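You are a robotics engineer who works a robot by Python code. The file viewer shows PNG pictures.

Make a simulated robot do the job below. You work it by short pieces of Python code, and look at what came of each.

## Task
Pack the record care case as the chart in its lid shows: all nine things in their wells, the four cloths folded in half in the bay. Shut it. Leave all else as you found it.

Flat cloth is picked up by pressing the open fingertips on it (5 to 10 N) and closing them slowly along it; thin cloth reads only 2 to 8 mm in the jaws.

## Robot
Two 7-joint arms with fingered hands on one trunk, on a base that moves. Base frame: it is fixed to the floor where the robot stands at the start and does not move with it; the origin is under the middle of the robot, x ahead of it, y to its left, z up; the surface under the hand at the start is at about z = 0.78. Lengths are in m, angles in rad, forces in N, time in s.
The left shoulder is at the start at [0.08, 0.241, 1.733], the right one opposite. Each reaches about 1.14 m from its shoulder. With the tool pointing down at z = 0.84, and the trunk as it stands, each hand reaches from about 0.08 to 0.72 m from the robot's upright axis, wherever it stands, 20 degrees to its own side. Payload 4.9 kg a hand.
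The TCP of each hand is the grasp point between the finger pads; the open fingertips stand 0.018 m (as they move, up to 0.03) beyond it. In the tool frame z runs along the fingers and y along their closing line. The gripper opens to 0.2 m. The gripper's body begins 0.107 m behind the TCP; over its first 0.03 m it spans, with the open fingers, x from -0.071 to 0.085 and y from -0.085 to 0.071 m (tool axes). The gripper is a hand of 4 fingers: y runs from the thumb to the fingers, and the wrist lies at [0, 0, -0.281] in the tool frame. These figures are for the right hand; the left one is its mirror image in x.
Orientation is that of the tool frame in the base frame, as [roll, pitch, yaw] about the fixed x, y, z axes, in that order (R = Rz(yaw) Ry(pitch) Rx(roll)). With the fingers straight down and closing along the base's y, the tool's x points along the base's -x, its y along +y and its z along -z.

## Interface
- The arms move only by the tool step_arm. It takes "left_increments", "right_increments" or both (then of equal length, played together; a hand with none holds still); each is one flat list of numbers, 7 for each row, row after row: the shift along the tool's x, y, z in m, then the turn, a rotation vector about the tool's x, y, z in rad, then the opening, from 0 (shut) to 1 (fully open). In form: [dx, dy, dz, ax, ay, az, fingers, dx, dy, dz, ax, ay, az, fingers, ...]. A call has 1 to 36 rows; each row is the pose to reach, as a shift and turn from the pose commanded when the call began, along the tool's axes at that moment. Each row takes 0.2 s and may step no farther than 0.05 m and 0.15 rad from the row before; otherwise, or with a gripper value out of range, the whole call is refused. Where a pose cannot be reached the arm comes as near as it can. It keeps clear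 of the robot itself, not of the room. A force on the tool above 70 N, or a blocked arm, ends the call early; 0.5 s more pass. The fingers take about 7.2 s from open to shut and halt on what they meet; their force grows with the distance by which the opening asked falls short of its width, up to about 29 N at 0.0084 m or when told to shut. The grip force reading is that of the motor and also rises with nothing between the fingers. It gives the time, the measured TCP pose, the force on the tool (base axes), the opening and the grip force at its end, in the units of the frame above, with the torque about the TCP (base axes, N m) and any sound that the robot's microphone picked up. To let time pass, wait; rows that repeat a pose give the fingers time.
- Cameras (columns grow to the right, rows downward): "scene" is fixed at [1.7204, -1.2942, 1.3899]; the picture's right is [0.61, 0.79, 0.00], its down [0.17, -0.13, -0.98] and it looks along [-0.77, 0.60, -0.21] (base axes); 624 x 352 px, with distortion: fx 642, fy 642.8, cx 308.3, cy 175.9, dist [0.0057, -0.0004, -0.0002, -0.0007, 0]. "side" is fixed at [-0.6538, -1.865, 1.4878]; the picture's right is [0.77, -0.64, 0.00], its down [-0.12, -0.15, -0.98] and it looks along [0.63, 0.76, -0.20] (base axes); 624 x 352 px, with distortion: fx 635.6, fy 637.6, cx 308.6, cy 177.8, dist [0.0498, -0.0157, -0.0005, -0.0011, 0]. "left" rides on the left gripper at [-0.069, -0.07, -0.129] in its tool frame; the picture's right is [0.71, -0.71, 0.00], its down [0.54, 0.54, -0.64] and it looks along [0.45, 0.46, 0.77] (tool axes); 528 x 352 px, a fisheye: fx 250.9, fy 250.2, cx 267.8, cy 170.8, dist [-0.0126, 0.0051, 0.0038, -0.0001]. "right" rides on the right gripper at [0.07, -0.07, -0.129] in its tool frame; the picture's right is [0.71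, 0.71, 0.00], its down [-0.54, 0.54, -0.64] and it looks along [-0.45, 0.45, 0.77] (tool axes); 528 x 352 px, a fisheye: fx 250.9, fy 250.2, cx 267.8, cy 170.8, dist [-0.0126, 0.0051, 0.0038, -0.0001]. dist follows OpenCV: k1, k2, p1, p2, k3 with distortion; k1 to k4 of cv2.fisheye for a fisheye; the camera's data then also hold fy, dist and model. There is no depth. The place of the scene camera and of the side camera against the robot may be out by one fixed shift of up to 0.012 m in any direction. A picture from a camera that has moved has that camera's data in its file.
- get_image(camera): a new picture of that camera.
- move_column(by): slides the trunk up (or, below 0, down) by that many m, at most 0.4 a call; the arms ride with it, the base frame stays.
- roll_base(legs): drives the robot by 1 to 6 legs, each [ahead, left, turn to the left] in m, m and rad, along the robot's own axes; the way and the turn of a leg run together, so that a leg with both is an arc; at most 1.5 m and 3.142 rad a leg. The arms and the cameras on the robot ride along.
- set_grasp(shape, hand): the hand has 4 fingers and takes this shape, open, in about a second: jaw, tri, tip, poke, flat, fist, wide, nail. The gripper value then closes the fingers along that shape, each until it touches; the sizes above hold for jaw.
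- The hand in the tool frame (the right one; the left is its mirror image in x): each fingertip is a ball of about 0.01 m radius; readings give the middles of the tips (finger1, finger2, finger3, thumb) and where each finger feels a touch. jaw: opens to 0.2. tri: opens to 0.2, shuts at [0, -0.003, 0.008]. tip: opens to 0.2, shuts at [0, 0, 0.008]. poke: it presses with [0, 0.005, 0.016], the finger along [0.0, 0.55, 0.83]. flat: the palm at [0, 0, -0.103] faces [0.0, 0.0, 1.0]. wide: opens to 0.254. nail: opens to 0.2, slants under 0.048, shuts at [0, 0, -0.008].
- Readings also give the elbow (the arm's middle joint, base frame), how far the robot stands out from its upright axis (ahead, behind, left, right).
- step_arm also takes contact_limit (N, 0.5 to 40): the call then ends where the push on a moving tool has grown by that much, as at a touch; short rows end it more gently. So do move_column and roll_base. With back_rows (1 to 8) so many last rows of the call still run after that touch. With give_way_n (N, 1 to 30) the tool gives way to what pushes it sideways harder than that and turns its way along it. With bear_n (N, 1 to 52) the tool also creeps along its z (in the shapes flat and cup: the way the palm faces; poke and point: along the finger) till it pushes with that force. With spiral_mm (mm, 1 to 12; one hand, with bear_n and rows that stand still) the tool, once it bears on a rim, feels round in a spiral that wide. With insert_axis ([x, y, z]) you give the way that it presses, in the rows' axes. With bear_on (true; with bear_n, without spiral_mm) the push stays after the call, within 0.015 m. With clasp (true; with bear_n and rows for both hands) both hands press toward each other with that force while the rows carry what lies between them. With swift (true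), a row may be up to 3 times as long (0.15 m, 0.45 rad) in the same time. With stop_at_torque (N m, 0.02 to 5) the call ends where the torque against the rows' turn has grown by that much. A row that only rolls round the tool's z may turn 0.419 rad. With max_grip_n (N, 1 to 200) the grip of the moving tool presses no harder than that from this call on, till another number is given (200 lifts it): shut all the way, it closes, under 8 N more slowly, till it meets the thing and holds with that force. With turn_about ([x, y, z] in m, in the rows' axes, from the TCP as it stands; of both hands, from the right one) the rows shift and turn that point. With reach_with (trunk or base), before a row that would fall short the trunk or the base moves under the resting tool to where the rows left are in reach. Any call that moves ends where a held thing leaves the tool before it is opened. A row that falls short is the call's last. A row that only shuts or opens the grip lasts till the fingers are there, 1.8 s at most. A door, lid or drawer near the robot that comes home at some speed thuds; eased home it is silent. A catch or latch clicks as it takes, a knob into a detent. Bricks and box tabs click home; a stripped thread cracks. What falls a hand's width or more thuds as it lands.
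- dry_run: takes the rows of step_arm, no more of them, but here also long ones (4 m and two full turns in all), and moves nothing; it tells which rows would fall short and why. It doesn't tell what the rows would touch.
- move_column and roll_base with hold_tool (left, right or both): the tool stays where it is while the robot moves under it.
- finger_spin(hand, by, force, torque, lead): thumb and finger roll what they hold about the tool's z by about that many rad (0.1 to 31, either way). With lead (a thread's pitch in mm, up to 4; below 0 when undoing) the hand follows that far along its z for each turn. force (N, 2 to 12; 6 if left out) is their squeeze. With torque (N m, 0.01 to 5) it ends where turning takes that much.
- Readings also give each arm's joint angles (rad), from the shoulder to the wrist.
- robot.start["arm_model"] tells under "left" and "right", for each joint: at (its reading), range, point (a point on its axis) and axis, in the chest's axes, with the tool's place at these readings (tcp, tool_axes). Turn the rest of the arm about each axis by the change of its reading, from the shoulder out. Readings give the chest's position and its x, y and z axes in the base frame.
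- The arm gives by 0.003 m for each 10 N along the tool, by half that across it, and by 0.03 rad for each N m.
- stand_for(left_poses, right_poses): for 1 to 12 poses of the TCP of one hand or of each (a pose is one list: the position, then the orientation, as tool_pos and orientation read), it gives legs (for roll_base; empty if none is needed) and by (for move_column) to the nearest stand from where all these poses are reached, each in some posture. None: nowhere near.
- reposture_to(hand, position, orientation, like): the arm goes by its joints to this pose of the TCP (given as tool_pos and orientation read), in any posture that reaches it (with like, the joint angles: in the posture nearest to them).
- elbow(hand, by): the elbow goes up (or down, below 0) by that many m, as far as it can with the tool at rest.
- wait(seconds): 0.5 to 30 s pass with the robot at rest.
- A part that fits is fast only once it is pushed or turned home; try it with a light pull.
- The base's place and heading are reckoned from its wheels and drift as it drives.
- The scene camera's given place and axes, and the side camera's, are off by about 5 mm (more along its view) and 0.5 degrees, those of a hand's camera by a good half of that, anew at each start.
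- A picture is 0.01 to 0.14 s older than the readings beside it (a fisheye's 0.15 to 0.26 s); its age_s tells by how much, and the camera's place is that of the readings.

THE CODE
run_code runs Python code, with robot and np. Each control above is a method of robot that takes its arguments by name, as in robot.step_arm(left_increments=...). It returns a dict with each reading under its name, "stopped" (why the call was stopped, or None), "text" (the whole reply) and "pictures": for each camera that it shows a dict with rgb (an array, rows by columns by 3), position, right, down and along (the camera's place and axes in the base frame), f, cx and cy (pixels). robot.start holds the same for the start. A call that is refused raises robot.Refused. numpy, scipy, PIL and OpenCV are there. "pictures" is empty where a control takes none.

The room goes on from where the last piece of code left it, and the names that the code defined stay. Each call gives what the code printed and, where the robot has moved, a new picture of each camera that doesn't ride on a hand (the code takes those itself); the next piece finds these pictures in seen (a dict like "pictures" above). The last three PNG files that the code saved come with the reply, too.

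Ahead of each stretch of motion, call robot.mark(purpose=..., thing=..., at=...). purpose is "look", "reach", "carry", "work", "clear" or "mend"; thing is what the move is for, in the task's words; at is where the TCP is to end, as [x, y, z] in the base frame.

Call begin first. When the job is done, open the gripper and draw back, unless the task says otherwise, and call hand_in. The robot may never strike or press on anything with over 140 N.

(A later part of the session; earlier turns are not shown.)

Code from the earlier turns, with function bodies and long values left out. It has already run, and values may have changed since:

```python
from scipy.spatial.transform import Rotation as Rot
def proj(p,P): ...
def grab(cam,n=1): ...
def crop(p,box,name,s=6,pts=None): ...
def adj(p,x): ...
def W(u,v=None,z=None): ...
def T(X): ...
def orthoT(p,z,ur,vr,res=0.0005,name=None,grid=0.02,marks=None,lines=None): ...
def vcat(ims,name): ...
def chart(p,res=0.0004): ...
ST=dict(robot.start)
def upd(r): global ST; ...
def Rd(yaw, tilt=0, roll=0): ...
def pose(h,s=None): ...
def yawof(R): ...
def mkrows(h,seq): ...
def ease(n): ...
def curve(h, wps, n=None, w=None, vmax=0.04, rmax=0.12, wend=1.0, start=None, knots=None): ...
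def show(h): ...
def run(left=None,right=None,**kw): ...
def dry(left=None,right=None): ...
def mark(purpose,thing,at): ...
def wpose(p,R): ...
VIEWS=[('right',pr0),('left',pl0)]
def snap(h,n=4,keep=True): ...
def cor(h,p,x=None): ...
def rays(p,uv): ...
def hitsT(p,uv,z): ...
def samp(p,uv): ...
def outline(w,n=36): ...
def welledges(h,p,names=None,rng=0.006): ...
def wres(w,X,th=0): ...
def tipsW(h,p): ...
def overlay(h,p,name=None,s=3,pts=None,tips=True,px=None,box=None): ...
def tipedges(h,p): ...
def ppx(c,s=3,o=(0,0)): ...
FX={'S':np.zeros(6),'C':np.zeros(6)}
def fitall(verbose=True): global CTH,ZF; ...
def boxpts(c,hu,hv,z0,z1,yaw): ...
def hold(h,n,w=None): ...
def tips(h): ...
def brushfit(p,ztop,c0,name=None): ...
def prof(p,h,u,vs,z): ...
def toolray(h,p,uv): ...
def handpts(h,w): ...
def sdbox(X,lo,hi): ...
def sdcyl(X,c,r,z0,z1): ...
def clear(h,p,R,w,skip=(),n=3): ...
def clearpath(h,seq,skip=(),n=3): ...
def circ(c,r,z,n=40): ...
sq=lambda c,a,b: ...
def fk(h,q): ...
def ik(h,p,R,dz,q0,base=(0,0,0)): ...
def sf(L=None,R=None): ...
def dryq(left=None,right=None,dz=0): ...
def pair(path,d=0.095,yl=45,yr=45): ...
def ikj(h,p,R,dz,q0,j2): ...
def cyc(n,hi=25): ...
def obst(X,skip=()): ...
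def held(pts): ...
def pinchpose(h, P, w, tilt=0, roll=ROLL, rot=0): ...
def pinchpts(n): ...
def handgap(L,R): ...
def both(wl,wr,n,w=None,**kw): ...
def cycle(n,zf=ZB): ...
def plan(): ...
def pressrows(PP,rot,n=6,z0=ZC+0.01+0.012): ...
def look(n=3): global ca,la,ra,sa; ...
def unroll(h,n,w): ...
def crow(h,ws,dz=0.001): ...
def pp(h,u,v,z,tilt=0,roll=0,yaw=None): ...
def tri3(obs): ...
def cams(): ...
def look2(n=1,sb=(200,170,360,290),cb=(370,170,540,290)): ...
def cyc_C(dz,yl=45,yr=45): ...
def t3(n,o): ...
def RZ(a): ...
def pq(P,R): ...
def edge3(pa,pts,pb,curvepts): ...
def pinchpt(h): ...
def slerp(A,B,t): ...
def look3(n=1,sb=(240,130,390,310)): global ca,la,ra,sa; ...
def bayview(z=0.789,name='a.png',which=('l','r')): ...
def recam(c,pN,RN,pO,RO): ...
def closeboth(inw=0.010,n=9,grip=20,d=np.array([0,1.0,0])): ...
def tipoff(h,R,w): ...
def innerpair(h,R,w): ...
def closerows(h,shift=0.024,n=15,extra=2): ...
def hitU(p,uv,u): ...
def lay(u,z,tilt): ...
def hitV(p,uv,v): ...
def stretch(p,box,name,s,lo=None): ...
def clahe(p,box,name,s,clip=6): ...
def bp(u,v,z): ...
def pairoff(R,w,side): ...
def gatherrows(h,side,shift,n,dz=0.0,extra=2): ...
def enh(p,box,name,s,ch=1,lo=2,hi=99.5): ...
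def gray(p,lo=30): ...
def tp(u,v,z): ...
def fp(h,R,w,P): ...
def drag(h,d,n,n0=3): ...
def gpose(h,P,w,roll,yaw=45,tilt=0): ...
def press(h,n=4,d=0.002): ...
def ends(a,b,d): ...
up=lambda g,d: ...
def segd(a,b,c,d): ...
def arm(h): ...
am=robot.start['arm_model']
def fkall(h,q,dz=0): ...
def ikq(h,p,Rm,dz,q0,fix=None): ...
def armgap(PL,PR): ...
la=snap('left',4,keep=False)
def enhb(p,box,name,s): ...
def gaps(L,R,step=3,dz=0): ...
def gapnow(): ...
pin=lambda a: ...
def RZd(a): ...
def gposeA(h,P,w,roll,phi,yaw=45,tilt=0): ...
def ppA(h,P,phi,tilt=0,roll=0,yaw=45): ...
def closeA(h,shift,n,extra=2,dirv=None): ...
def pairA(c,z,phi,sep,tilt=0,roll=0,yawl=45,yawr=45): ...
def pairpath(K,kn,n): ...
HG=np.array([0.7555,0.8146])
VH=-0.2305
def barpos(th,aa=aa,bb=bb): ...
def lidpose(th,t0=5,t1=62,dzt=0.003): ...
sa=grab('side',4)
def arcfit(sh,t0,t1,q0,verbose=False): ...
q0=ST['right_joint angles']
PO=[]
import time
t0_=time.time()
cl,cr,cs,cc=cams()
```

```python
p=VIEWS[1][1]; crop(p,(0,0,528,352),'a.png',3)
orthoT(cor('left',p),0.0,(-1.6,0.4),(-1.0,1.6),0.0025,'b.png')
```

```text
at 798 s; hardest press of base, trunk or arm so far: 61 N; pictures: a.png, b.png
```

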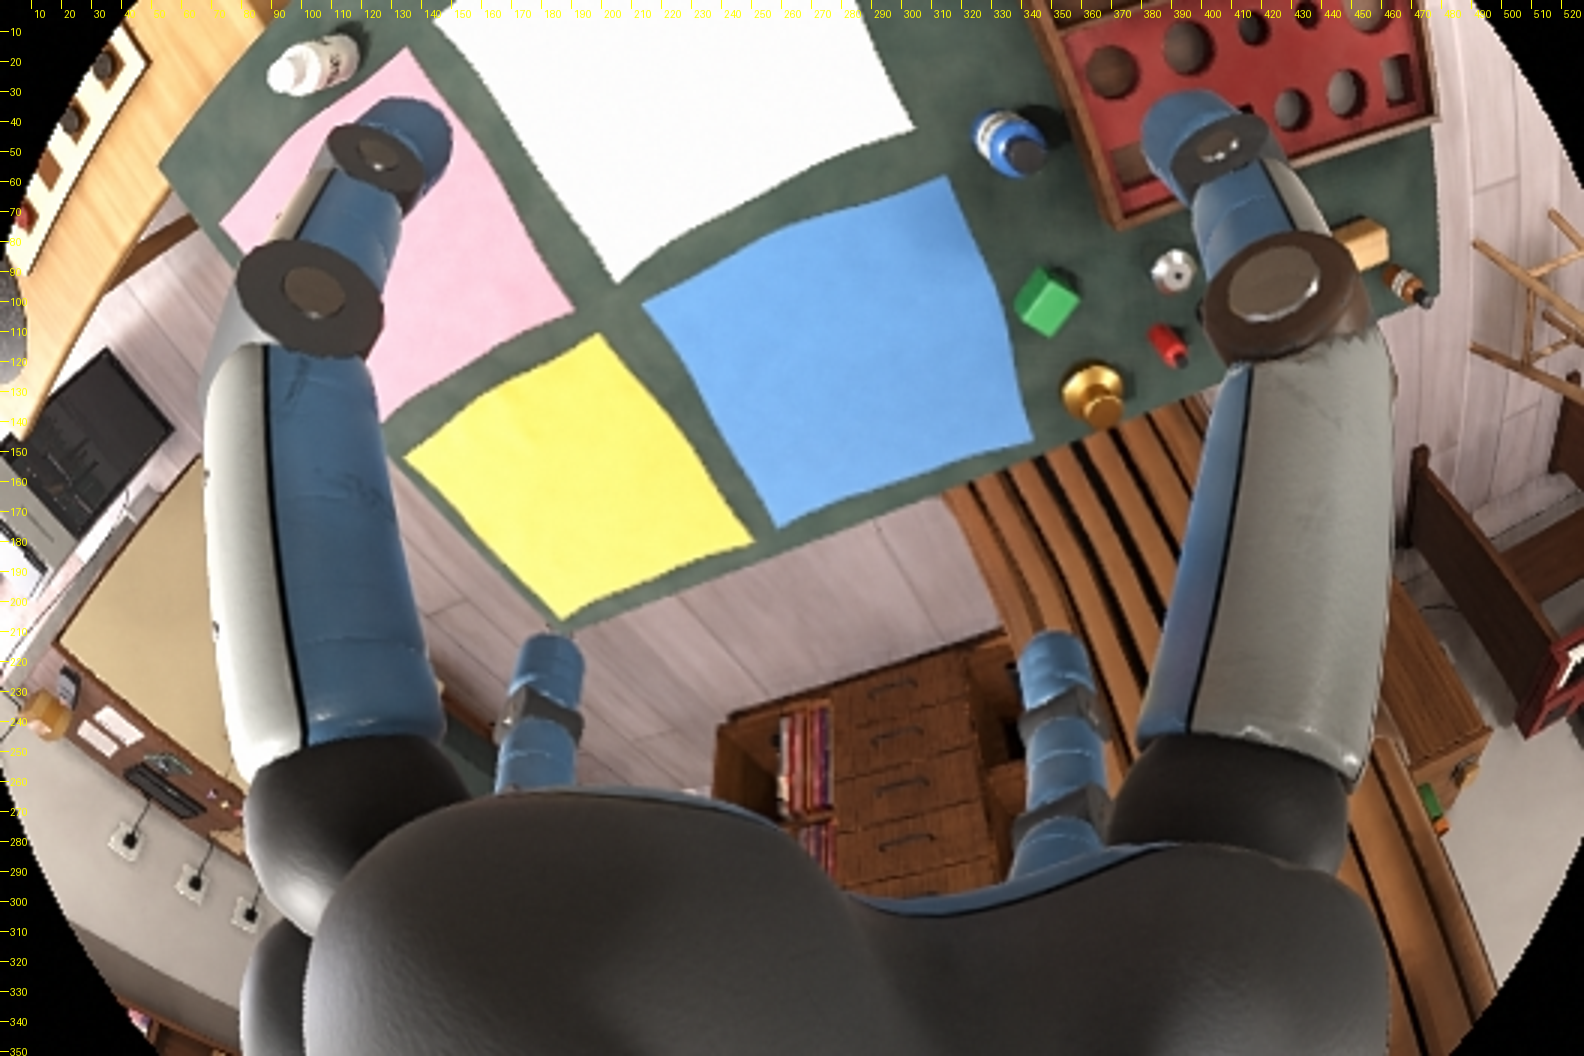

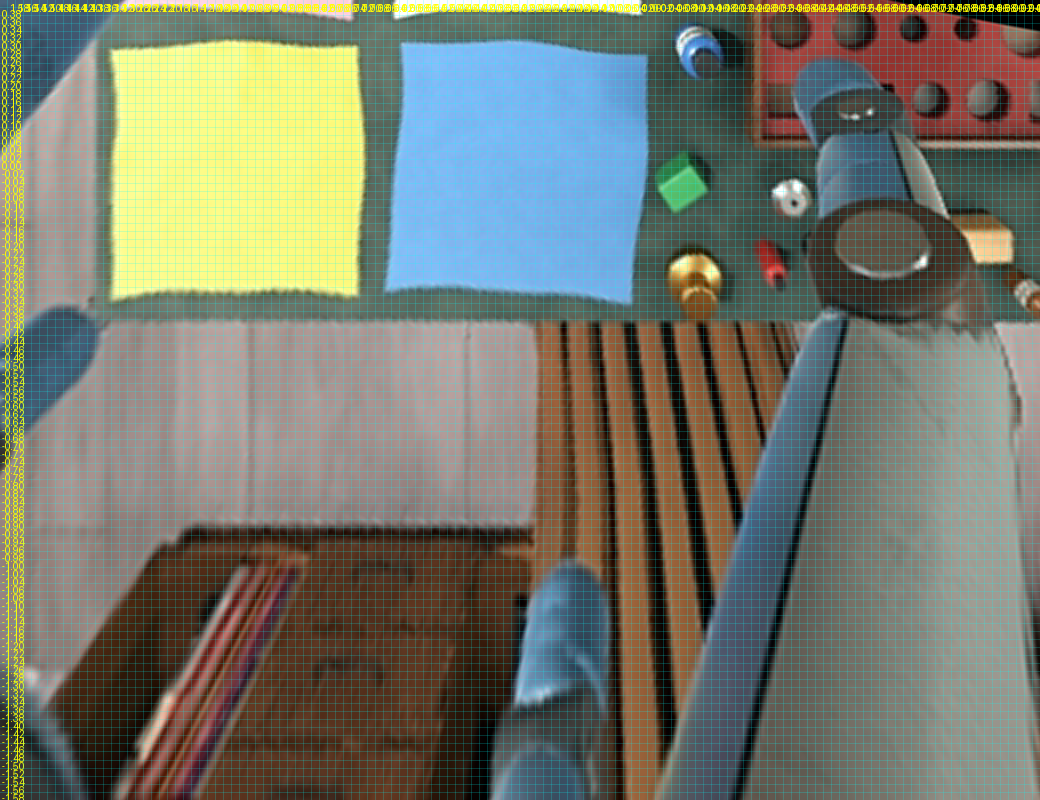

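```python
aa=0.3565
def lidclear(p,Rm,w,th):
    S=handpts('right',w); X=np.array(p)+S[:,:3]@Rm.T; t=np.radians(th)
    d=X[:,[0,2]]-HG; Y=np.c_[d@[-np.cos(t),np.sin(t)],X[:,1],d@[np.sin(t),np.cos(t)]]
    return round(float((sdbox(Y,(0,-0.39,0),(0.331,-0.07,0.062))-S[:,3]).min()),4), round(float((X[:,2]-S[:,3]).min()-0.78),3)
for th,tl in ((100.7,8),(100.7,14),(100.7,18),(100.7,24),(0,45),(0,50),(0,55),(0,62)):
    Rm=Rd(45,tl,0); print(th,tl,[(dzt,w,lidclear(barpos(th,aa)-Rm[:,2]*dzt,Rm,w,th)) for dzt in (0.004,0.007) for w in (0.017,0.04)])
for du,dv in ((-0.21,-0.07),(-0.235,-0.076),(-0.25,-0.03),(-0.22,-0.12)):
    for dz in (-0.1,-0.05,0):
        print(du,dv,dz,[ (t0,t1,tuple(float(x) for x in arcfit((du,dv,dz),t0,t1,q0))) for t0,t1 in ((15,50),(18,54))])
```

```text
100.7 8 [(0.004, 0.017, (0.0073, 0.363)), (0.004, 0.04, (0.005, 0.362)), (0.007, 0.017, (0.0101, 0.366)), (0.007, 0.04, (0.0078, 0.365))]
100.7 14 [(0.004, 0.017, (0.0062, 0.362)), (0.004, 0.04, (0.0033, 0.36)), (0.007, 0.017, (0.009, 0.365)), (0.007, 0.04, (0.006, 0.363))]
100.7 18 [(0.004, 0.017, (0.0056, 0.361)), (0.004, 0.04, (0.0022, 0.359)), (0.007, 0.017, (0.0082, 0.364)), (0.007, 0.04, (0.0048, 0.362))]
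100.7 24 [(0.004, 0.017, (0.0047, 0.36)), (0.004, 0.04, (0.0007, 0.357)), (0.007, 0.017, (0.0072, 0.363)), (0.007, 0.04, (0.0032, 0.36))]
0 45 [(0.004, 0.017, (0.0035, 0.044)), (0.004, 0.04, (-0.0015, 0.039)), (0.007, 0.017, (0.0056, 0.046)), (0.007, 0.04, (0.0006, 0.041))]
0 50 [(0.004, 0.017, (0.004, 0.044)), (0.004, 0.04, (-0.0005, 0.038)), (0.007, 0.017, (0.0063, 0.046)), (0.007, 0.04, (0.0018, 0.04))]
0 55 [(0.004, 0.017, (0.0047, 0.043)), (0.004, 0.04, (0.0006, 0.038)), (0.007, 0.017, (0.0071, 0.045)), (0.007, 0.04, (0.0031, 0.039))]
0 62 [(0.004, 0.017, (0.0057, 0.037)), (0.004, 0.04, (0.0024, 0.033)), (0.007, 0.017, (0.0083, 0.038)), (0.007, 0.04, (0.005, 0.035))]
-0.21 -0.07 -0.1 [(15, 50, (0.0161, 0.05)), (18, 54, (0.019, 0.05))]
-0.21 -0.07 -0.05 [(15, 50, (0.0, 0.07)), (18, 54, (0.0, 0.05))]
-0.21 -0.07 0 [(15, 50, (0.0, 0.07)), (18, 54, (0.0, 0.05))]
-0.235 -0.076 -0.1 [(15, 50, (0.0591, 0.05)), (18, 54, (0.0, 0.06))]
-0.235 -0.076 -0.05 [(15, 50, (0.0644, 0.05)), (18, 54, (0.0, 0.11))]
-0.235 -0.076 0 [(15, 50, (0.0677, 0.05)), (18, 54, (0.0, 0.09))]
-0.25 -0.03 -0.1 [(15, 50, (0.0499, 0.05)), (18, 54, (0.0608, 0.05))]
-0.25 -0.03 -0.05 [(15, 50, (0.0552, 0.05)), (18, 54, (0.066, 0.05))]
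-0.25 -0.03 0 [(15, 50, (0.0583, 0.05)), (18, 54, (0.0692, 0.05))]
-0.22 -0.12 -0.1 [(15, 50, (0.0, 0.06)), (18, 54, (0.0002, 0.05))]
-0.22 -0.12 -0.05 [(15, 50, (0.0, 0.11)), (18, 54, (0.0, 0.1))]
-0.22 -0.12 0 [(15, 50, (0.0, 0.12)), (18, 54, (0.0, 0.07))]
at 798 s; hardest press of base, trunk or arm so far: 61 N; pictures: none, as the robot has not moved
```

```python
s=T(np.array([-0.25,-0.03,0])); print(s)
print(arcfit((s[0],s[1],0),17,50,[0.6,1.6,-1.56,0.8,1.47,-1.2,-2.0],True))
p,_=pose('right')
mark('reach','case lid: stand for shutting it',p+s)
r=upd(robot.roll_base(legs=[[-0.25,-0.03,0.0]])); print(r['text'])
robot.wait(seconds=0.5)
look3(3)
```

```text
[-0.22849362 -0.10578594  0.        ]
100.7 [ 0.47  1.61 -1.58  0.53  1.48 -1.32 -1.98] 0.0000 elbow [ 0.6  -0.23  1.42] wrist [ 1.   -0.12  1.43]
88 [ 0.79  1.64 -1.59  1.21  1.38 -1.31 -1.59] 0.0000 elbow [ 0.57 -0.37  1.43] wrist [ 0.9  -0.12  1.44]
75 [ 0.96  1.64 -1.6   1.62  1.26 -1.3  -1.33] 0.0000 elbow [ 0.53 -0.44  1.43] wrist [ 0.8  -0.12  1.42]
62 [ 1.08  1.61 -1.63  1.93  1.1  -1.31 -1.11] 0.0000 elbow [ 0.5  -0.49  1.42] wrist [ 0.7  -0.12  1.39]
50 [ 1.16  1.56 -1.71  2.16  0.9  -1.34 -0.94] 0.0000 elbow [ 0.48 -0.51  1.39] wrist [ 0.62 -0.12  1.35]
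38 [ 1.21  1.47 -1.84  2.31  0.65 -1.4  -0.8 ] 0.0000 elbow [ 0.46 -0.53  1.35] wrist [ 0.55 -0.12  1.28]
25 [ 1.24  1.36 -2.05  2.38  0.33 -1.44 -0.69] 0.0000 elbow [ 0.44 -0.53  1.29] wrist [ 0.48 -0.12  1.21]
12 [ 1.26  1.25 -2.28  2.34  0.02 -1.44 -0.6 ] 0.0000 elbow [ 0.42 -0.52  1.23] wrist [ 0.44 -0.12  1.12]
0 [ 1.26  1.14 -2.44  2.21 -0.22 -1.41 -0.51] 0.0000 elbow [ 0.4  -0.51  1.19] wrist [ 0.41 -0.12  1.03]
(np.float64(0.0), np.float64(0.12))
t: 800.1
left_tool_pos: [0.3294, -0.3086, 0.9737]
left_orientation: [-3.093, 0.047, -2.667]
left_contact_force: [-0.5, -0.1, 1.2]
left_torque: [0.21, 0.01, -0.03]
left_gripper_width: 0.0854
left_grasp_force: 0.1
left_shape: jaw
left_fingertips: [[-0.053, 0.0007, 0.0075], [0.0, 0.0515, 0.0088], [0.0524, -0.0003, 0.0083], [-0.0003, -0.052, 0.008]]
left_joint angles: [-1.503, 1.274, 1.534, 1.4, -1.253, -1.487, 2.15]
left_elbow: [-0.097, -0.214, 1.275]
right_tool_pos: [0.242, -0.5584, 0.9736]
right_orientation: [-3.065, 0.07, -2.667]
right_contact_force: [0.3, 0.6, -0.3]
right_torque: [-0.07, 0.03, -0.18]
right_gripper_width: 0.0829
right_grasp_force: 0.1
right_shape: jaw
right_fingertips: [[0.0524, -0.0001, 0.0079], [-0.0002, 0.0518, 0.0095], [-0.0521, -0.0011, 0.009], [0.0002, -0.0526, 0.0076]]
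right_joint angles: [1.632, 1.449, -1.859, 2.131, 1.223, -1.332, -1.485]
right_elbow: [-0.155, -0.716, 1.338]
trunk travel left (down, up): [-0.422, 0.418]
robot x, y, heading: [-0.2473, -0.0325, -0.003]
stands out: [0.69, 0.3, 0.32, 0.77]
chest position: [-0.245, -0.0368, 1.4039]
chest axes: [[1.0, -0.0011, -0.0016], [0.0011, 1.0, 0.0044], [0.0016, -0.0044, 1.0]]
hardest press of base, trunk or arm so far: 61 N
at 801 s; hardest press of base, trunk or arm so far: 61 N; pictures: scene, side, a.png, b.png, c.png
```

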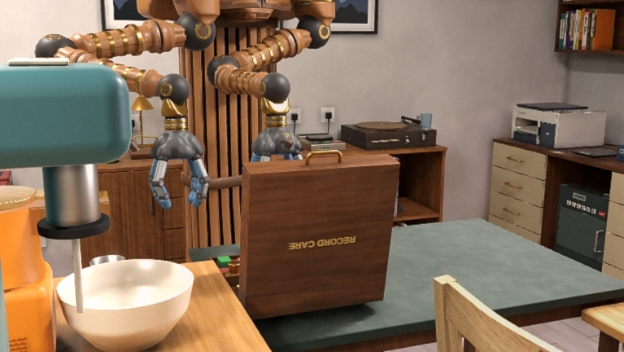

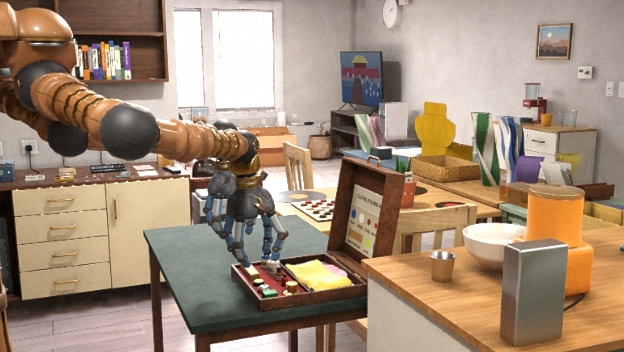

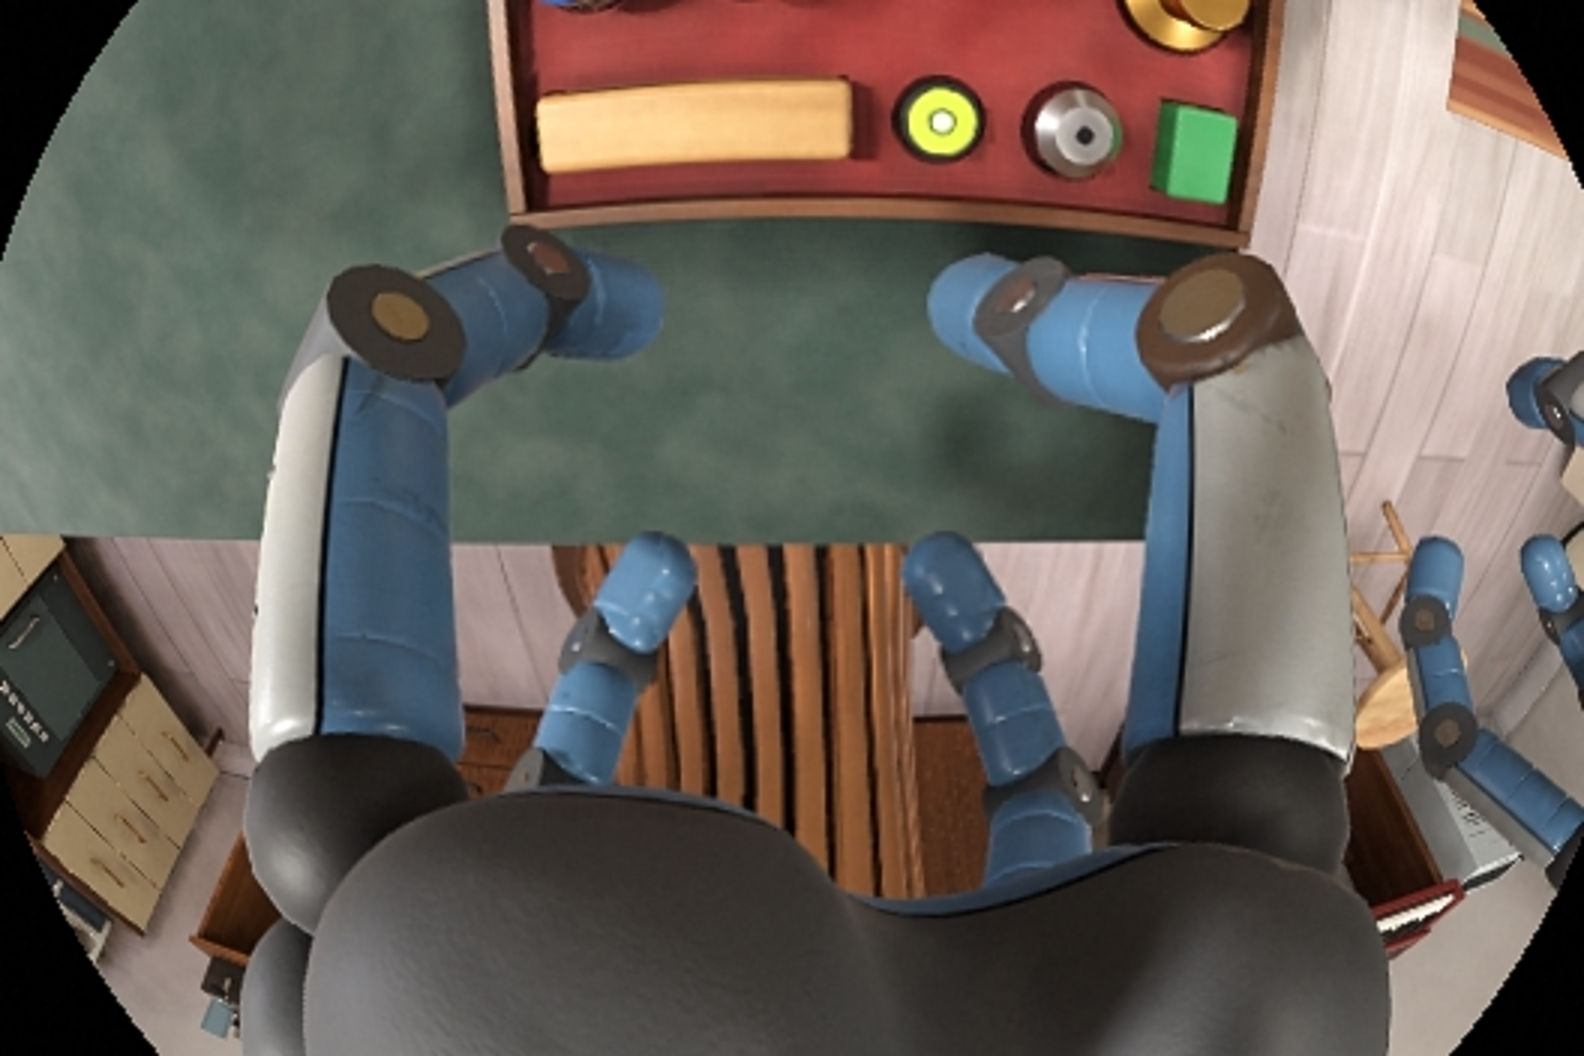

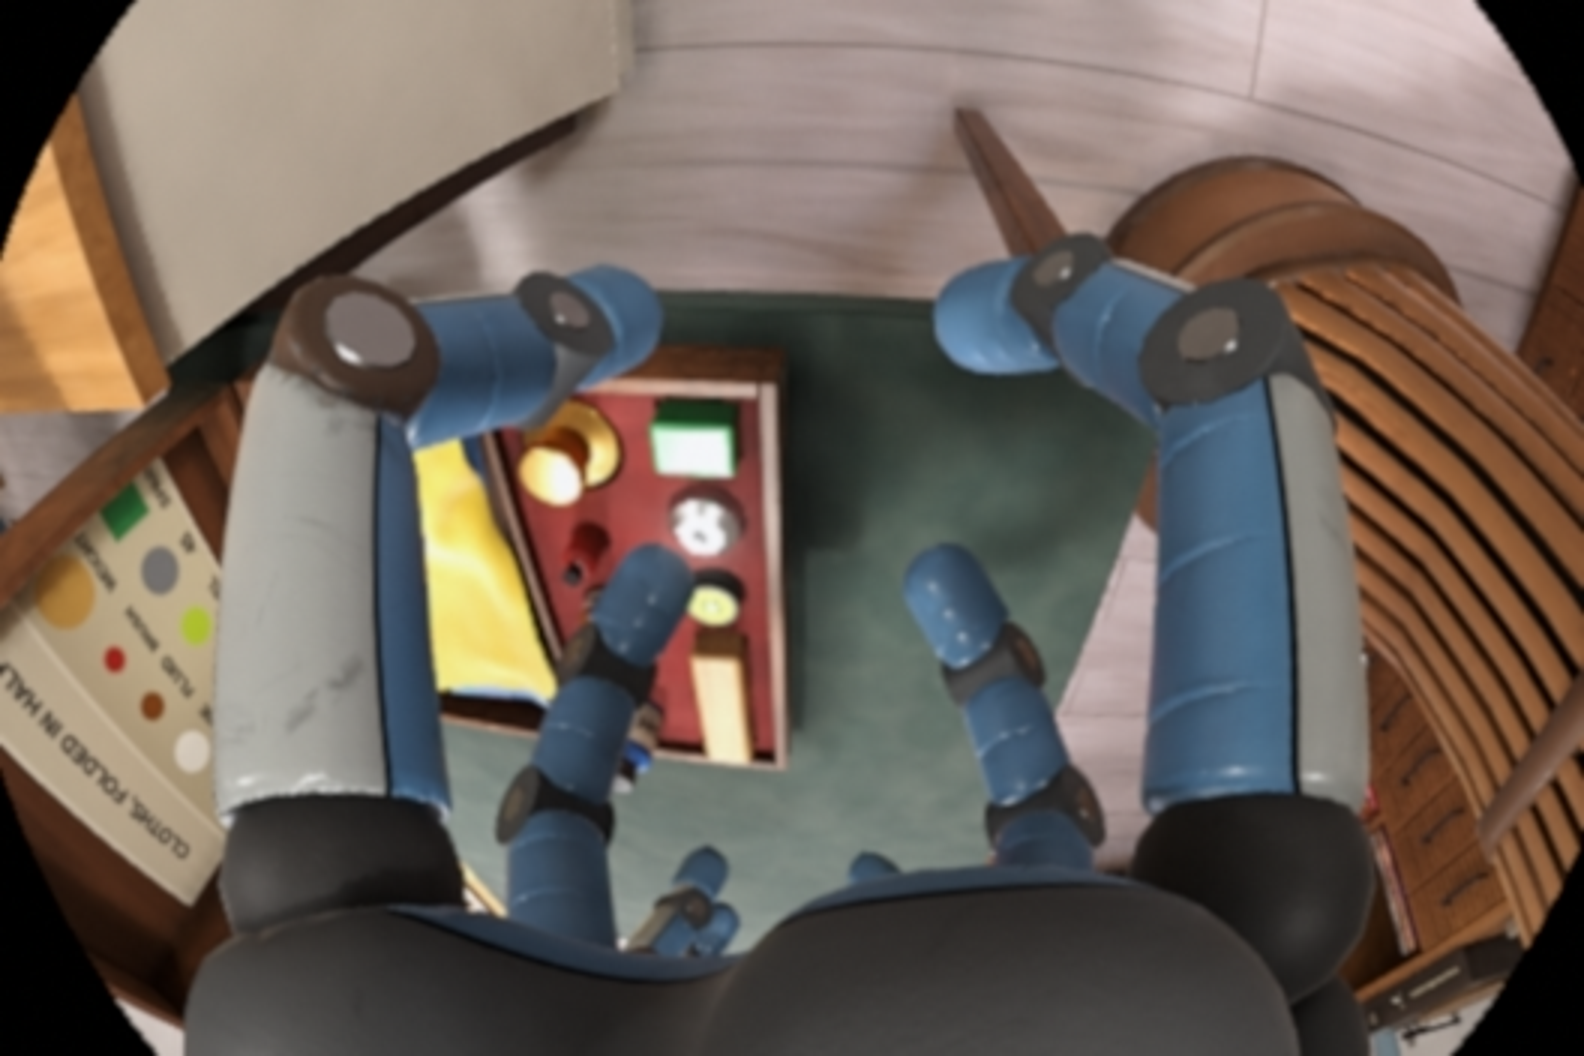

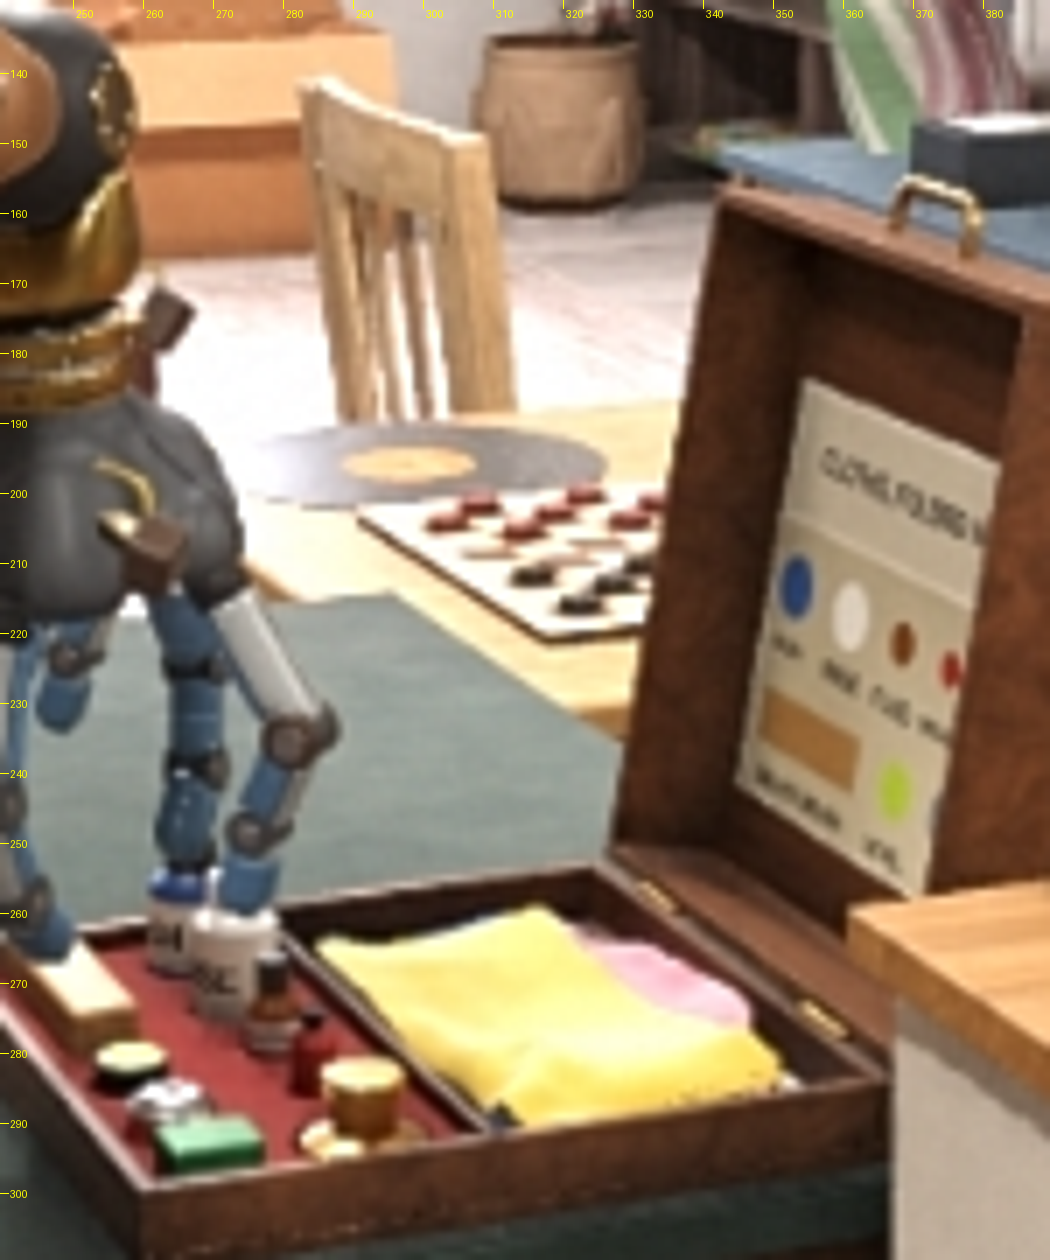

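```python
cl,cr,cs,cc=cams()
print(hitsT(cl,[(510/3,226/3),(1251/3,248/3)],0.8155).round(4),hitsT(cr,[(776/3,381/3),(787/3,768/3)],0.8155).round(4))
pb,Rb=lidpose(100.7,17,50,0.005)
hover=(pb-Rb[:,2]*0.045,Rb)
wr=[(np.array([0.50,-0.40,1.09]),None),(np.array([0.70,-0.28,1.215]),None),hover]
wl=[(np.array([0.36,-0.02,0.99]),None),(np.array([0.28,0.20,0.99]),Rd(65,0,0))]
R=curve('right',wr,n=20,w=0.04,wend=0.6); L=curve('left',wl,n=len(R))
clearpath('left',L); clearpath('right',R); print(len(R),handgap(L,R),gaps(L,R),[lidclear(p,Rm,g*0.2,100.7)[0] for p,Rm,g in R[::2]])
r=dry(L,R)
if 'every row is in reach' in r['text']:
    mark('reach','case lid handle',pb)
    r=run(L,R)
    robot.wait(seconds=0.5)
    ra=snap('right',4,keep=False); sa=grab('side',4); ca=grab('scene',4)
    overlay('right',ra,'a.png',3,tips=False); crop(sa,(325,100,415,190),'b.png',10); crop(ca,(275,90,375,180),'c.png',10)
```

```text
[[ 0.4321 -0.0705  0.8155]
 [ 0.4308 -0.3923  0.8155]] [[ 0.4299 -0.3901  0.8155]
 [ 0.4295 -0.0693  0.8155]]
clear [('wash', (0.1271, 0)), ('rinse', (0.1276, 0)), ('brush', (0.1363, 0))]
clear [('lid', (0.0444, 20)), ('green', (0.1535, 0)), ('rwall', (0.1559, 0))]
21 (0.1243, 0) [0.237, 0.238, 0.241, 0.247, 0.255, 0.259, 0.259, 0.257] [0.3175, 0.3046, 0.2843, 0.2553, 0.2186, 0.1821, 0.1402, 0.0968, 0.0661, 0.0517, 0.0444]
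every row is in reach
left fingertips at the last pose, as now bent (base frame): [[0.365, 0.143, 0.981], [0.291, 0.139, 0.981], [0.294, 0.066, 0.981], [0.367, 0.068, 0.981]]
right fingertips at the last pose, as now bent (base frame): [[0.684, -0.503, 1.189], [0.707, -0.433, 1.188], [0.774, -0.454, 1.21], [0.751, -0.524, 1.211]]
t 806.0 stopped: None ["left joints allow a turn about the tool's z of: [4.712, -1.396]", "right joints allow a turn about the tool's z of: [4.887, -1.047]", 'hardest press of base, trunk or arm so far: 61 N']
left T [0.2807 0.201  0.9888] yaw 64.9 z [-0.004  0.004 -1.   ] w 0.0854 gf 0.0 F [-0.5 -0.1  0.8] tq [ 0.17 -0.07  0.07] q [-1.225, 1.196, 1.634, 2.049, -1.208, -1.684, 1.576]
right T [ 0.8389 -0.229   1.2078] yaw 46.3 z [ 0.294  0.002 -0.956] w 0.0388 gf 0.1 F [ 1.2  1.  -0.6] tq [-0.22  0.32 -0.29] q [0.574, 1.642, -1.496, 0.749, 1.422, -1.405, -1.861]
at 807 s; hardest press of base, trunk or arm so far: 61 N; pictures: scene, side, a.png, b.png, c.png
```

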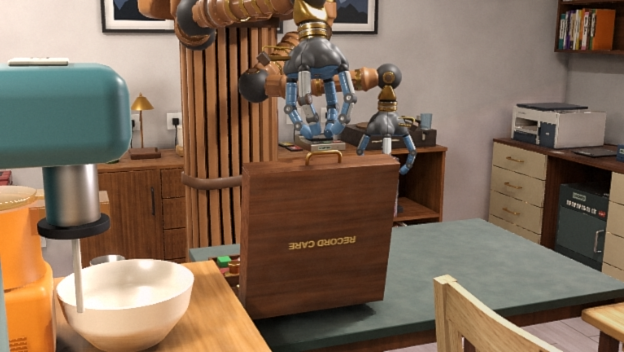

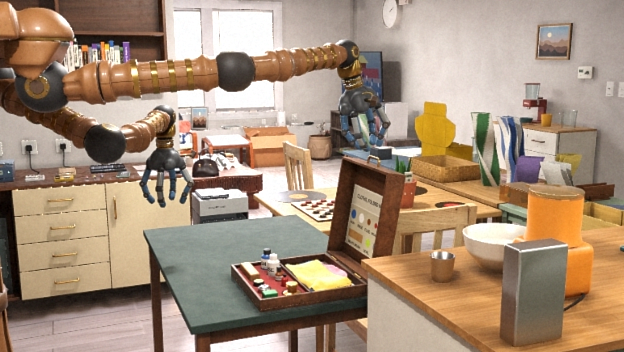

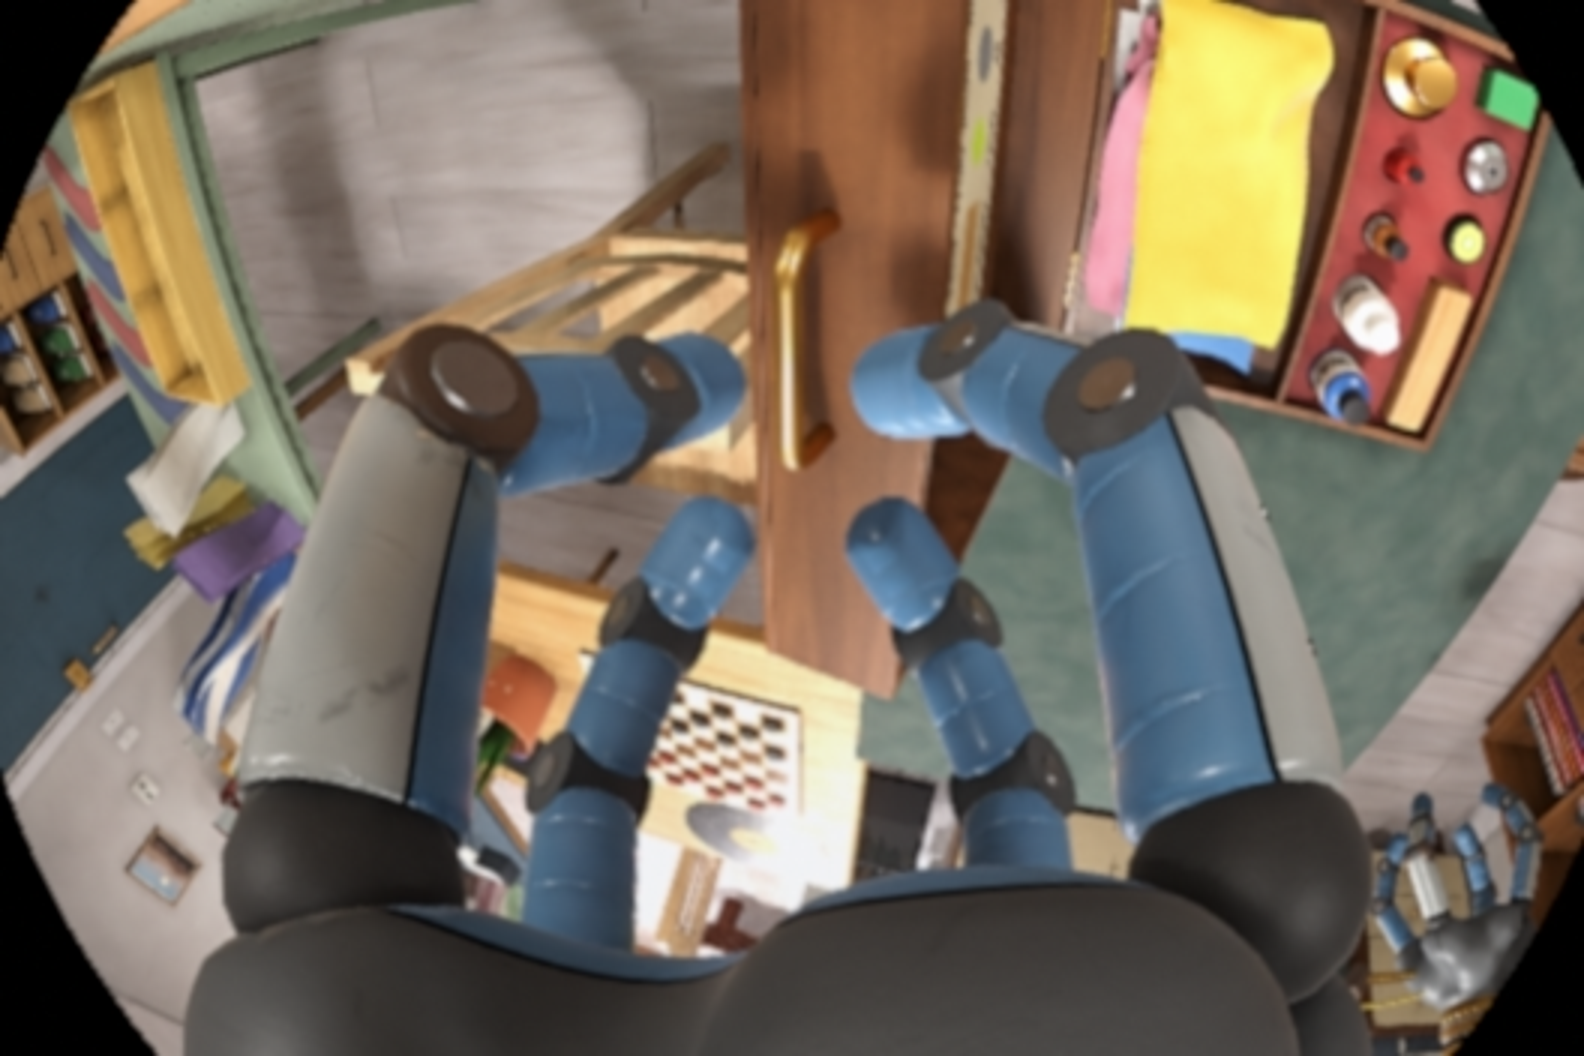

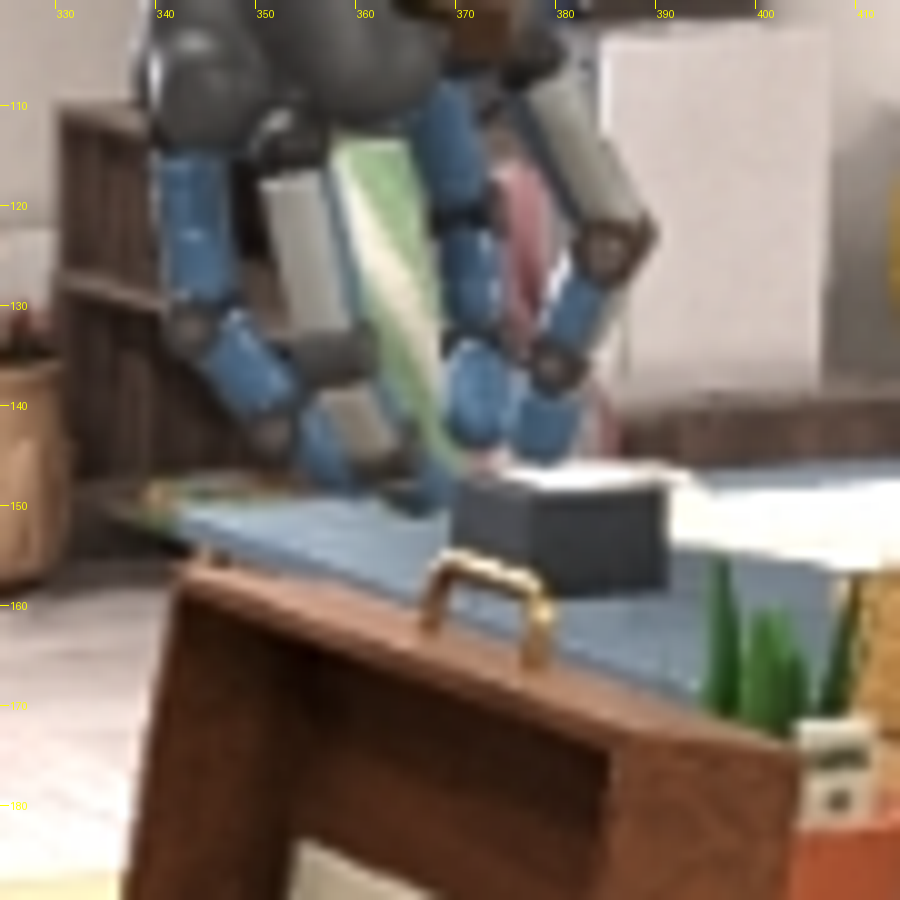

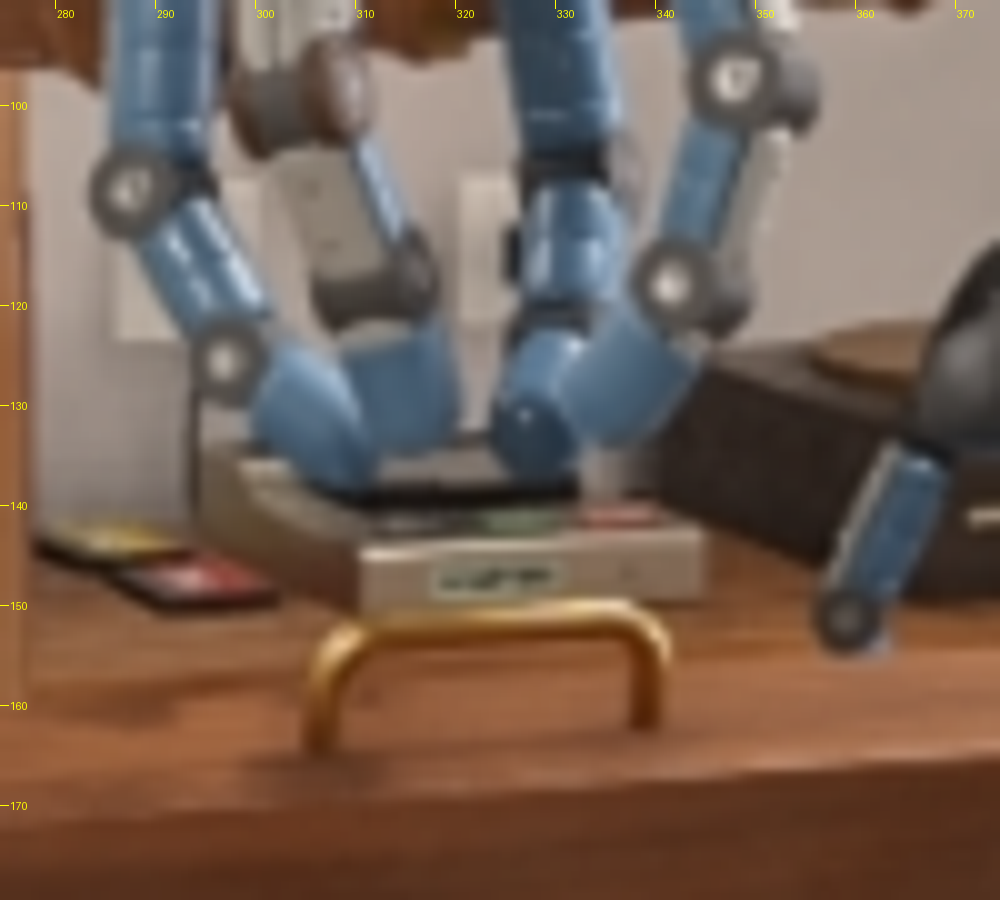

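```python
cr=cor('right',ra); cs=adj(sa,FX['S']); cc=adj(ca,FX['C'])
crop(ra,(235,55,325,170),'a.png',9)
print('feet',tri3([(cr,(275.3,73.5)),(cc,(306.3,164.3))]),tri3([(cr,(274,146)),(cc,(339,162))]))
print('feet side+scene',tri3([(cs,(367.3,162.3)),(cc,(339,162))]),tri3([(cs,(377.7,166.2)),(cc,(306.3,164.3))]))
for z in (1.159,1.162): print(z,hitsT(cr,[(262.8,100),(263.5,120),(264.3,140)],z).round(4))
print('bar from scene',hitU(cc,[(313,152),(323,151.4),(333,150.8)],0.853).round(4))
X=tips('right'); print(X.round(4))
def pj(c,P): return np.round(proj(c,W(np.array(P))),1)
print([pj(cc,x-[0.0035,0,0]).tolist() for x in X])
print('lid edges',hitsT(cr,[(317,60),(298.5,232)],1.140).round(4),hitsT(cr,[(247.5,60),(255.5,215)],1.129).round(4))
```

```text
feet (array([ 0.8519, -0.266 ,  1.1375]), [0.0012, 0.0012]) (array([ 0.8517, -0.195 ,  1.1381]), [0.0018, 0.0018])
feet side+scene (array([ 0.8488, -0.1951,  1.1374]), [0.001, 0.001]) (array([ 0.8493, -0.2661,  1.1371]), [0.0006, 0.0006])
1.159 [[ 0.8561 -0.2493  1.159 ]
 [ 0.8557 -0.2315  1.159 ]
 [ 0.8552 -0.2122  1.159 ]]
1.162 [[ 0.8551 -0.2507  1.162 ]
 [ 0.8547 -0.2333  1.162 ]
 [ 0.8542 -0.2143  1.162 ]]
bar from scene [[ 0.853  -0.2534  1.1613]
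 [ 0.853  -0.2321  1.1612]
 [ 0.853  -0.2104  1.1612]]
tips [[0.0289, -0.0001, 0.008], [-0.0001, 0.0291, 0.0087], [-0.0293, -0.0001, 0.0075], [-0.0002, -0.0301, 0.0073]]
[[ 0.8218 -0.2494  1.1941]
 [ 0.8219 -0.2083  1.1935]
 [ 0.861  -0.2083  1.2068]
 [ 0.8615 -0.2501  1.2071]]
[[308.9, 133.1], [327.7, 132.4], [335.0, 128.5], [315.5, 129.4]]
lid edges [[ 0.8192 -0.2808  1.14  ]
 [ 0.8175 -0.0705  1.14  ]] [[ 0.8795 -0.2724  1.129 ]
 [ 0.8785 -0.0706  1.129 ]]
at 807 s; hardest press of base, trunk or arm so far: 61 N; pictures: a.png
```

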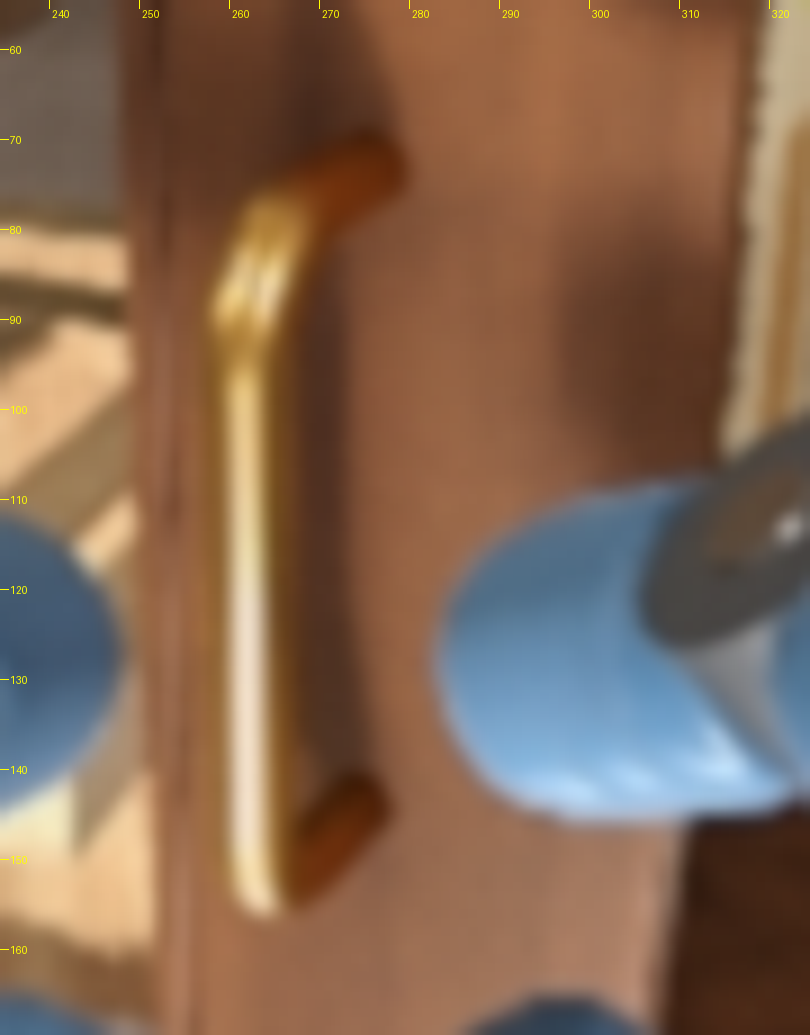

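```python
HG=np.array([0.7595,0.8165]); t=np.radians(100.7); d=np.array([0.8555,1.161])-HG
aa=float(d@[-np.cos(t),np.sin(t)]); bb=float(d@[np.sin(t),np.cos(t)]); print(aa,bb)
def barpos(th,aa_=None):
    t=np.radians(th); p=HG+aa*np.array([-np.cos(t),np.sin(t)])+bb*np.array([np.sin(t),np.cos(t)]); return np.array([p[0],VH,p[1]])
pb,Rb=lidpose(100.7,17,50,0.0045)
R=curve('right',[(pb,Rb)],n=7,w=0.034)
print([lidclear(p,Rm,g*0.2,100.7)[0] for p,Rm,g in R])
r=dry(None,R)
r=run(None,R)
robot.wait(seconds=0.5)
ra=snap('right',2,keep=False); ca=grab('scene',3); sa=grab('side',3)
crop(ra,(190,80,350,240),'a.png',6); crop(ca,(285,110,365,180),'b.png',12); crop(sa,(340,120,410,185),'c.png',12)
```

```text
0.3563341034862909 0.030368679467855764
[0.0389, 0.0333, 0.0263, 0.0189, 0.012, 0.0067, 0.0036]
every row is in reach
right fingertips at the last pose, as now bent (base frame): [[0.718, -0.498, 1.152], [0.731, -0.459, 1.151], [0.768, -0.471, 1.163], [0.756, -0.511, 1.164]]
t 808.5 stopped: None ["right joints allow a turn about the tool's z of: [4.887, -1.047]", 'hardest press of base, trunk or arm so far: 61 N']
right T [ 0.8549 -0.2308  1.1653] yaw 46.3 z [ 0.287 -0.005 -0.958] w 0.0347 gf 0.0 F [-0.1  1.9  0.3] tq [-0.29 -0.1  -0.2 ] q [0.506, 1.607, -1.543, 0.602, 1.443, -1.347, -1.936]
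at 809 s; hardest press of base, trunk or arm so far: 61 N; pictures: scene, side, a.png, b.png, c.png
```

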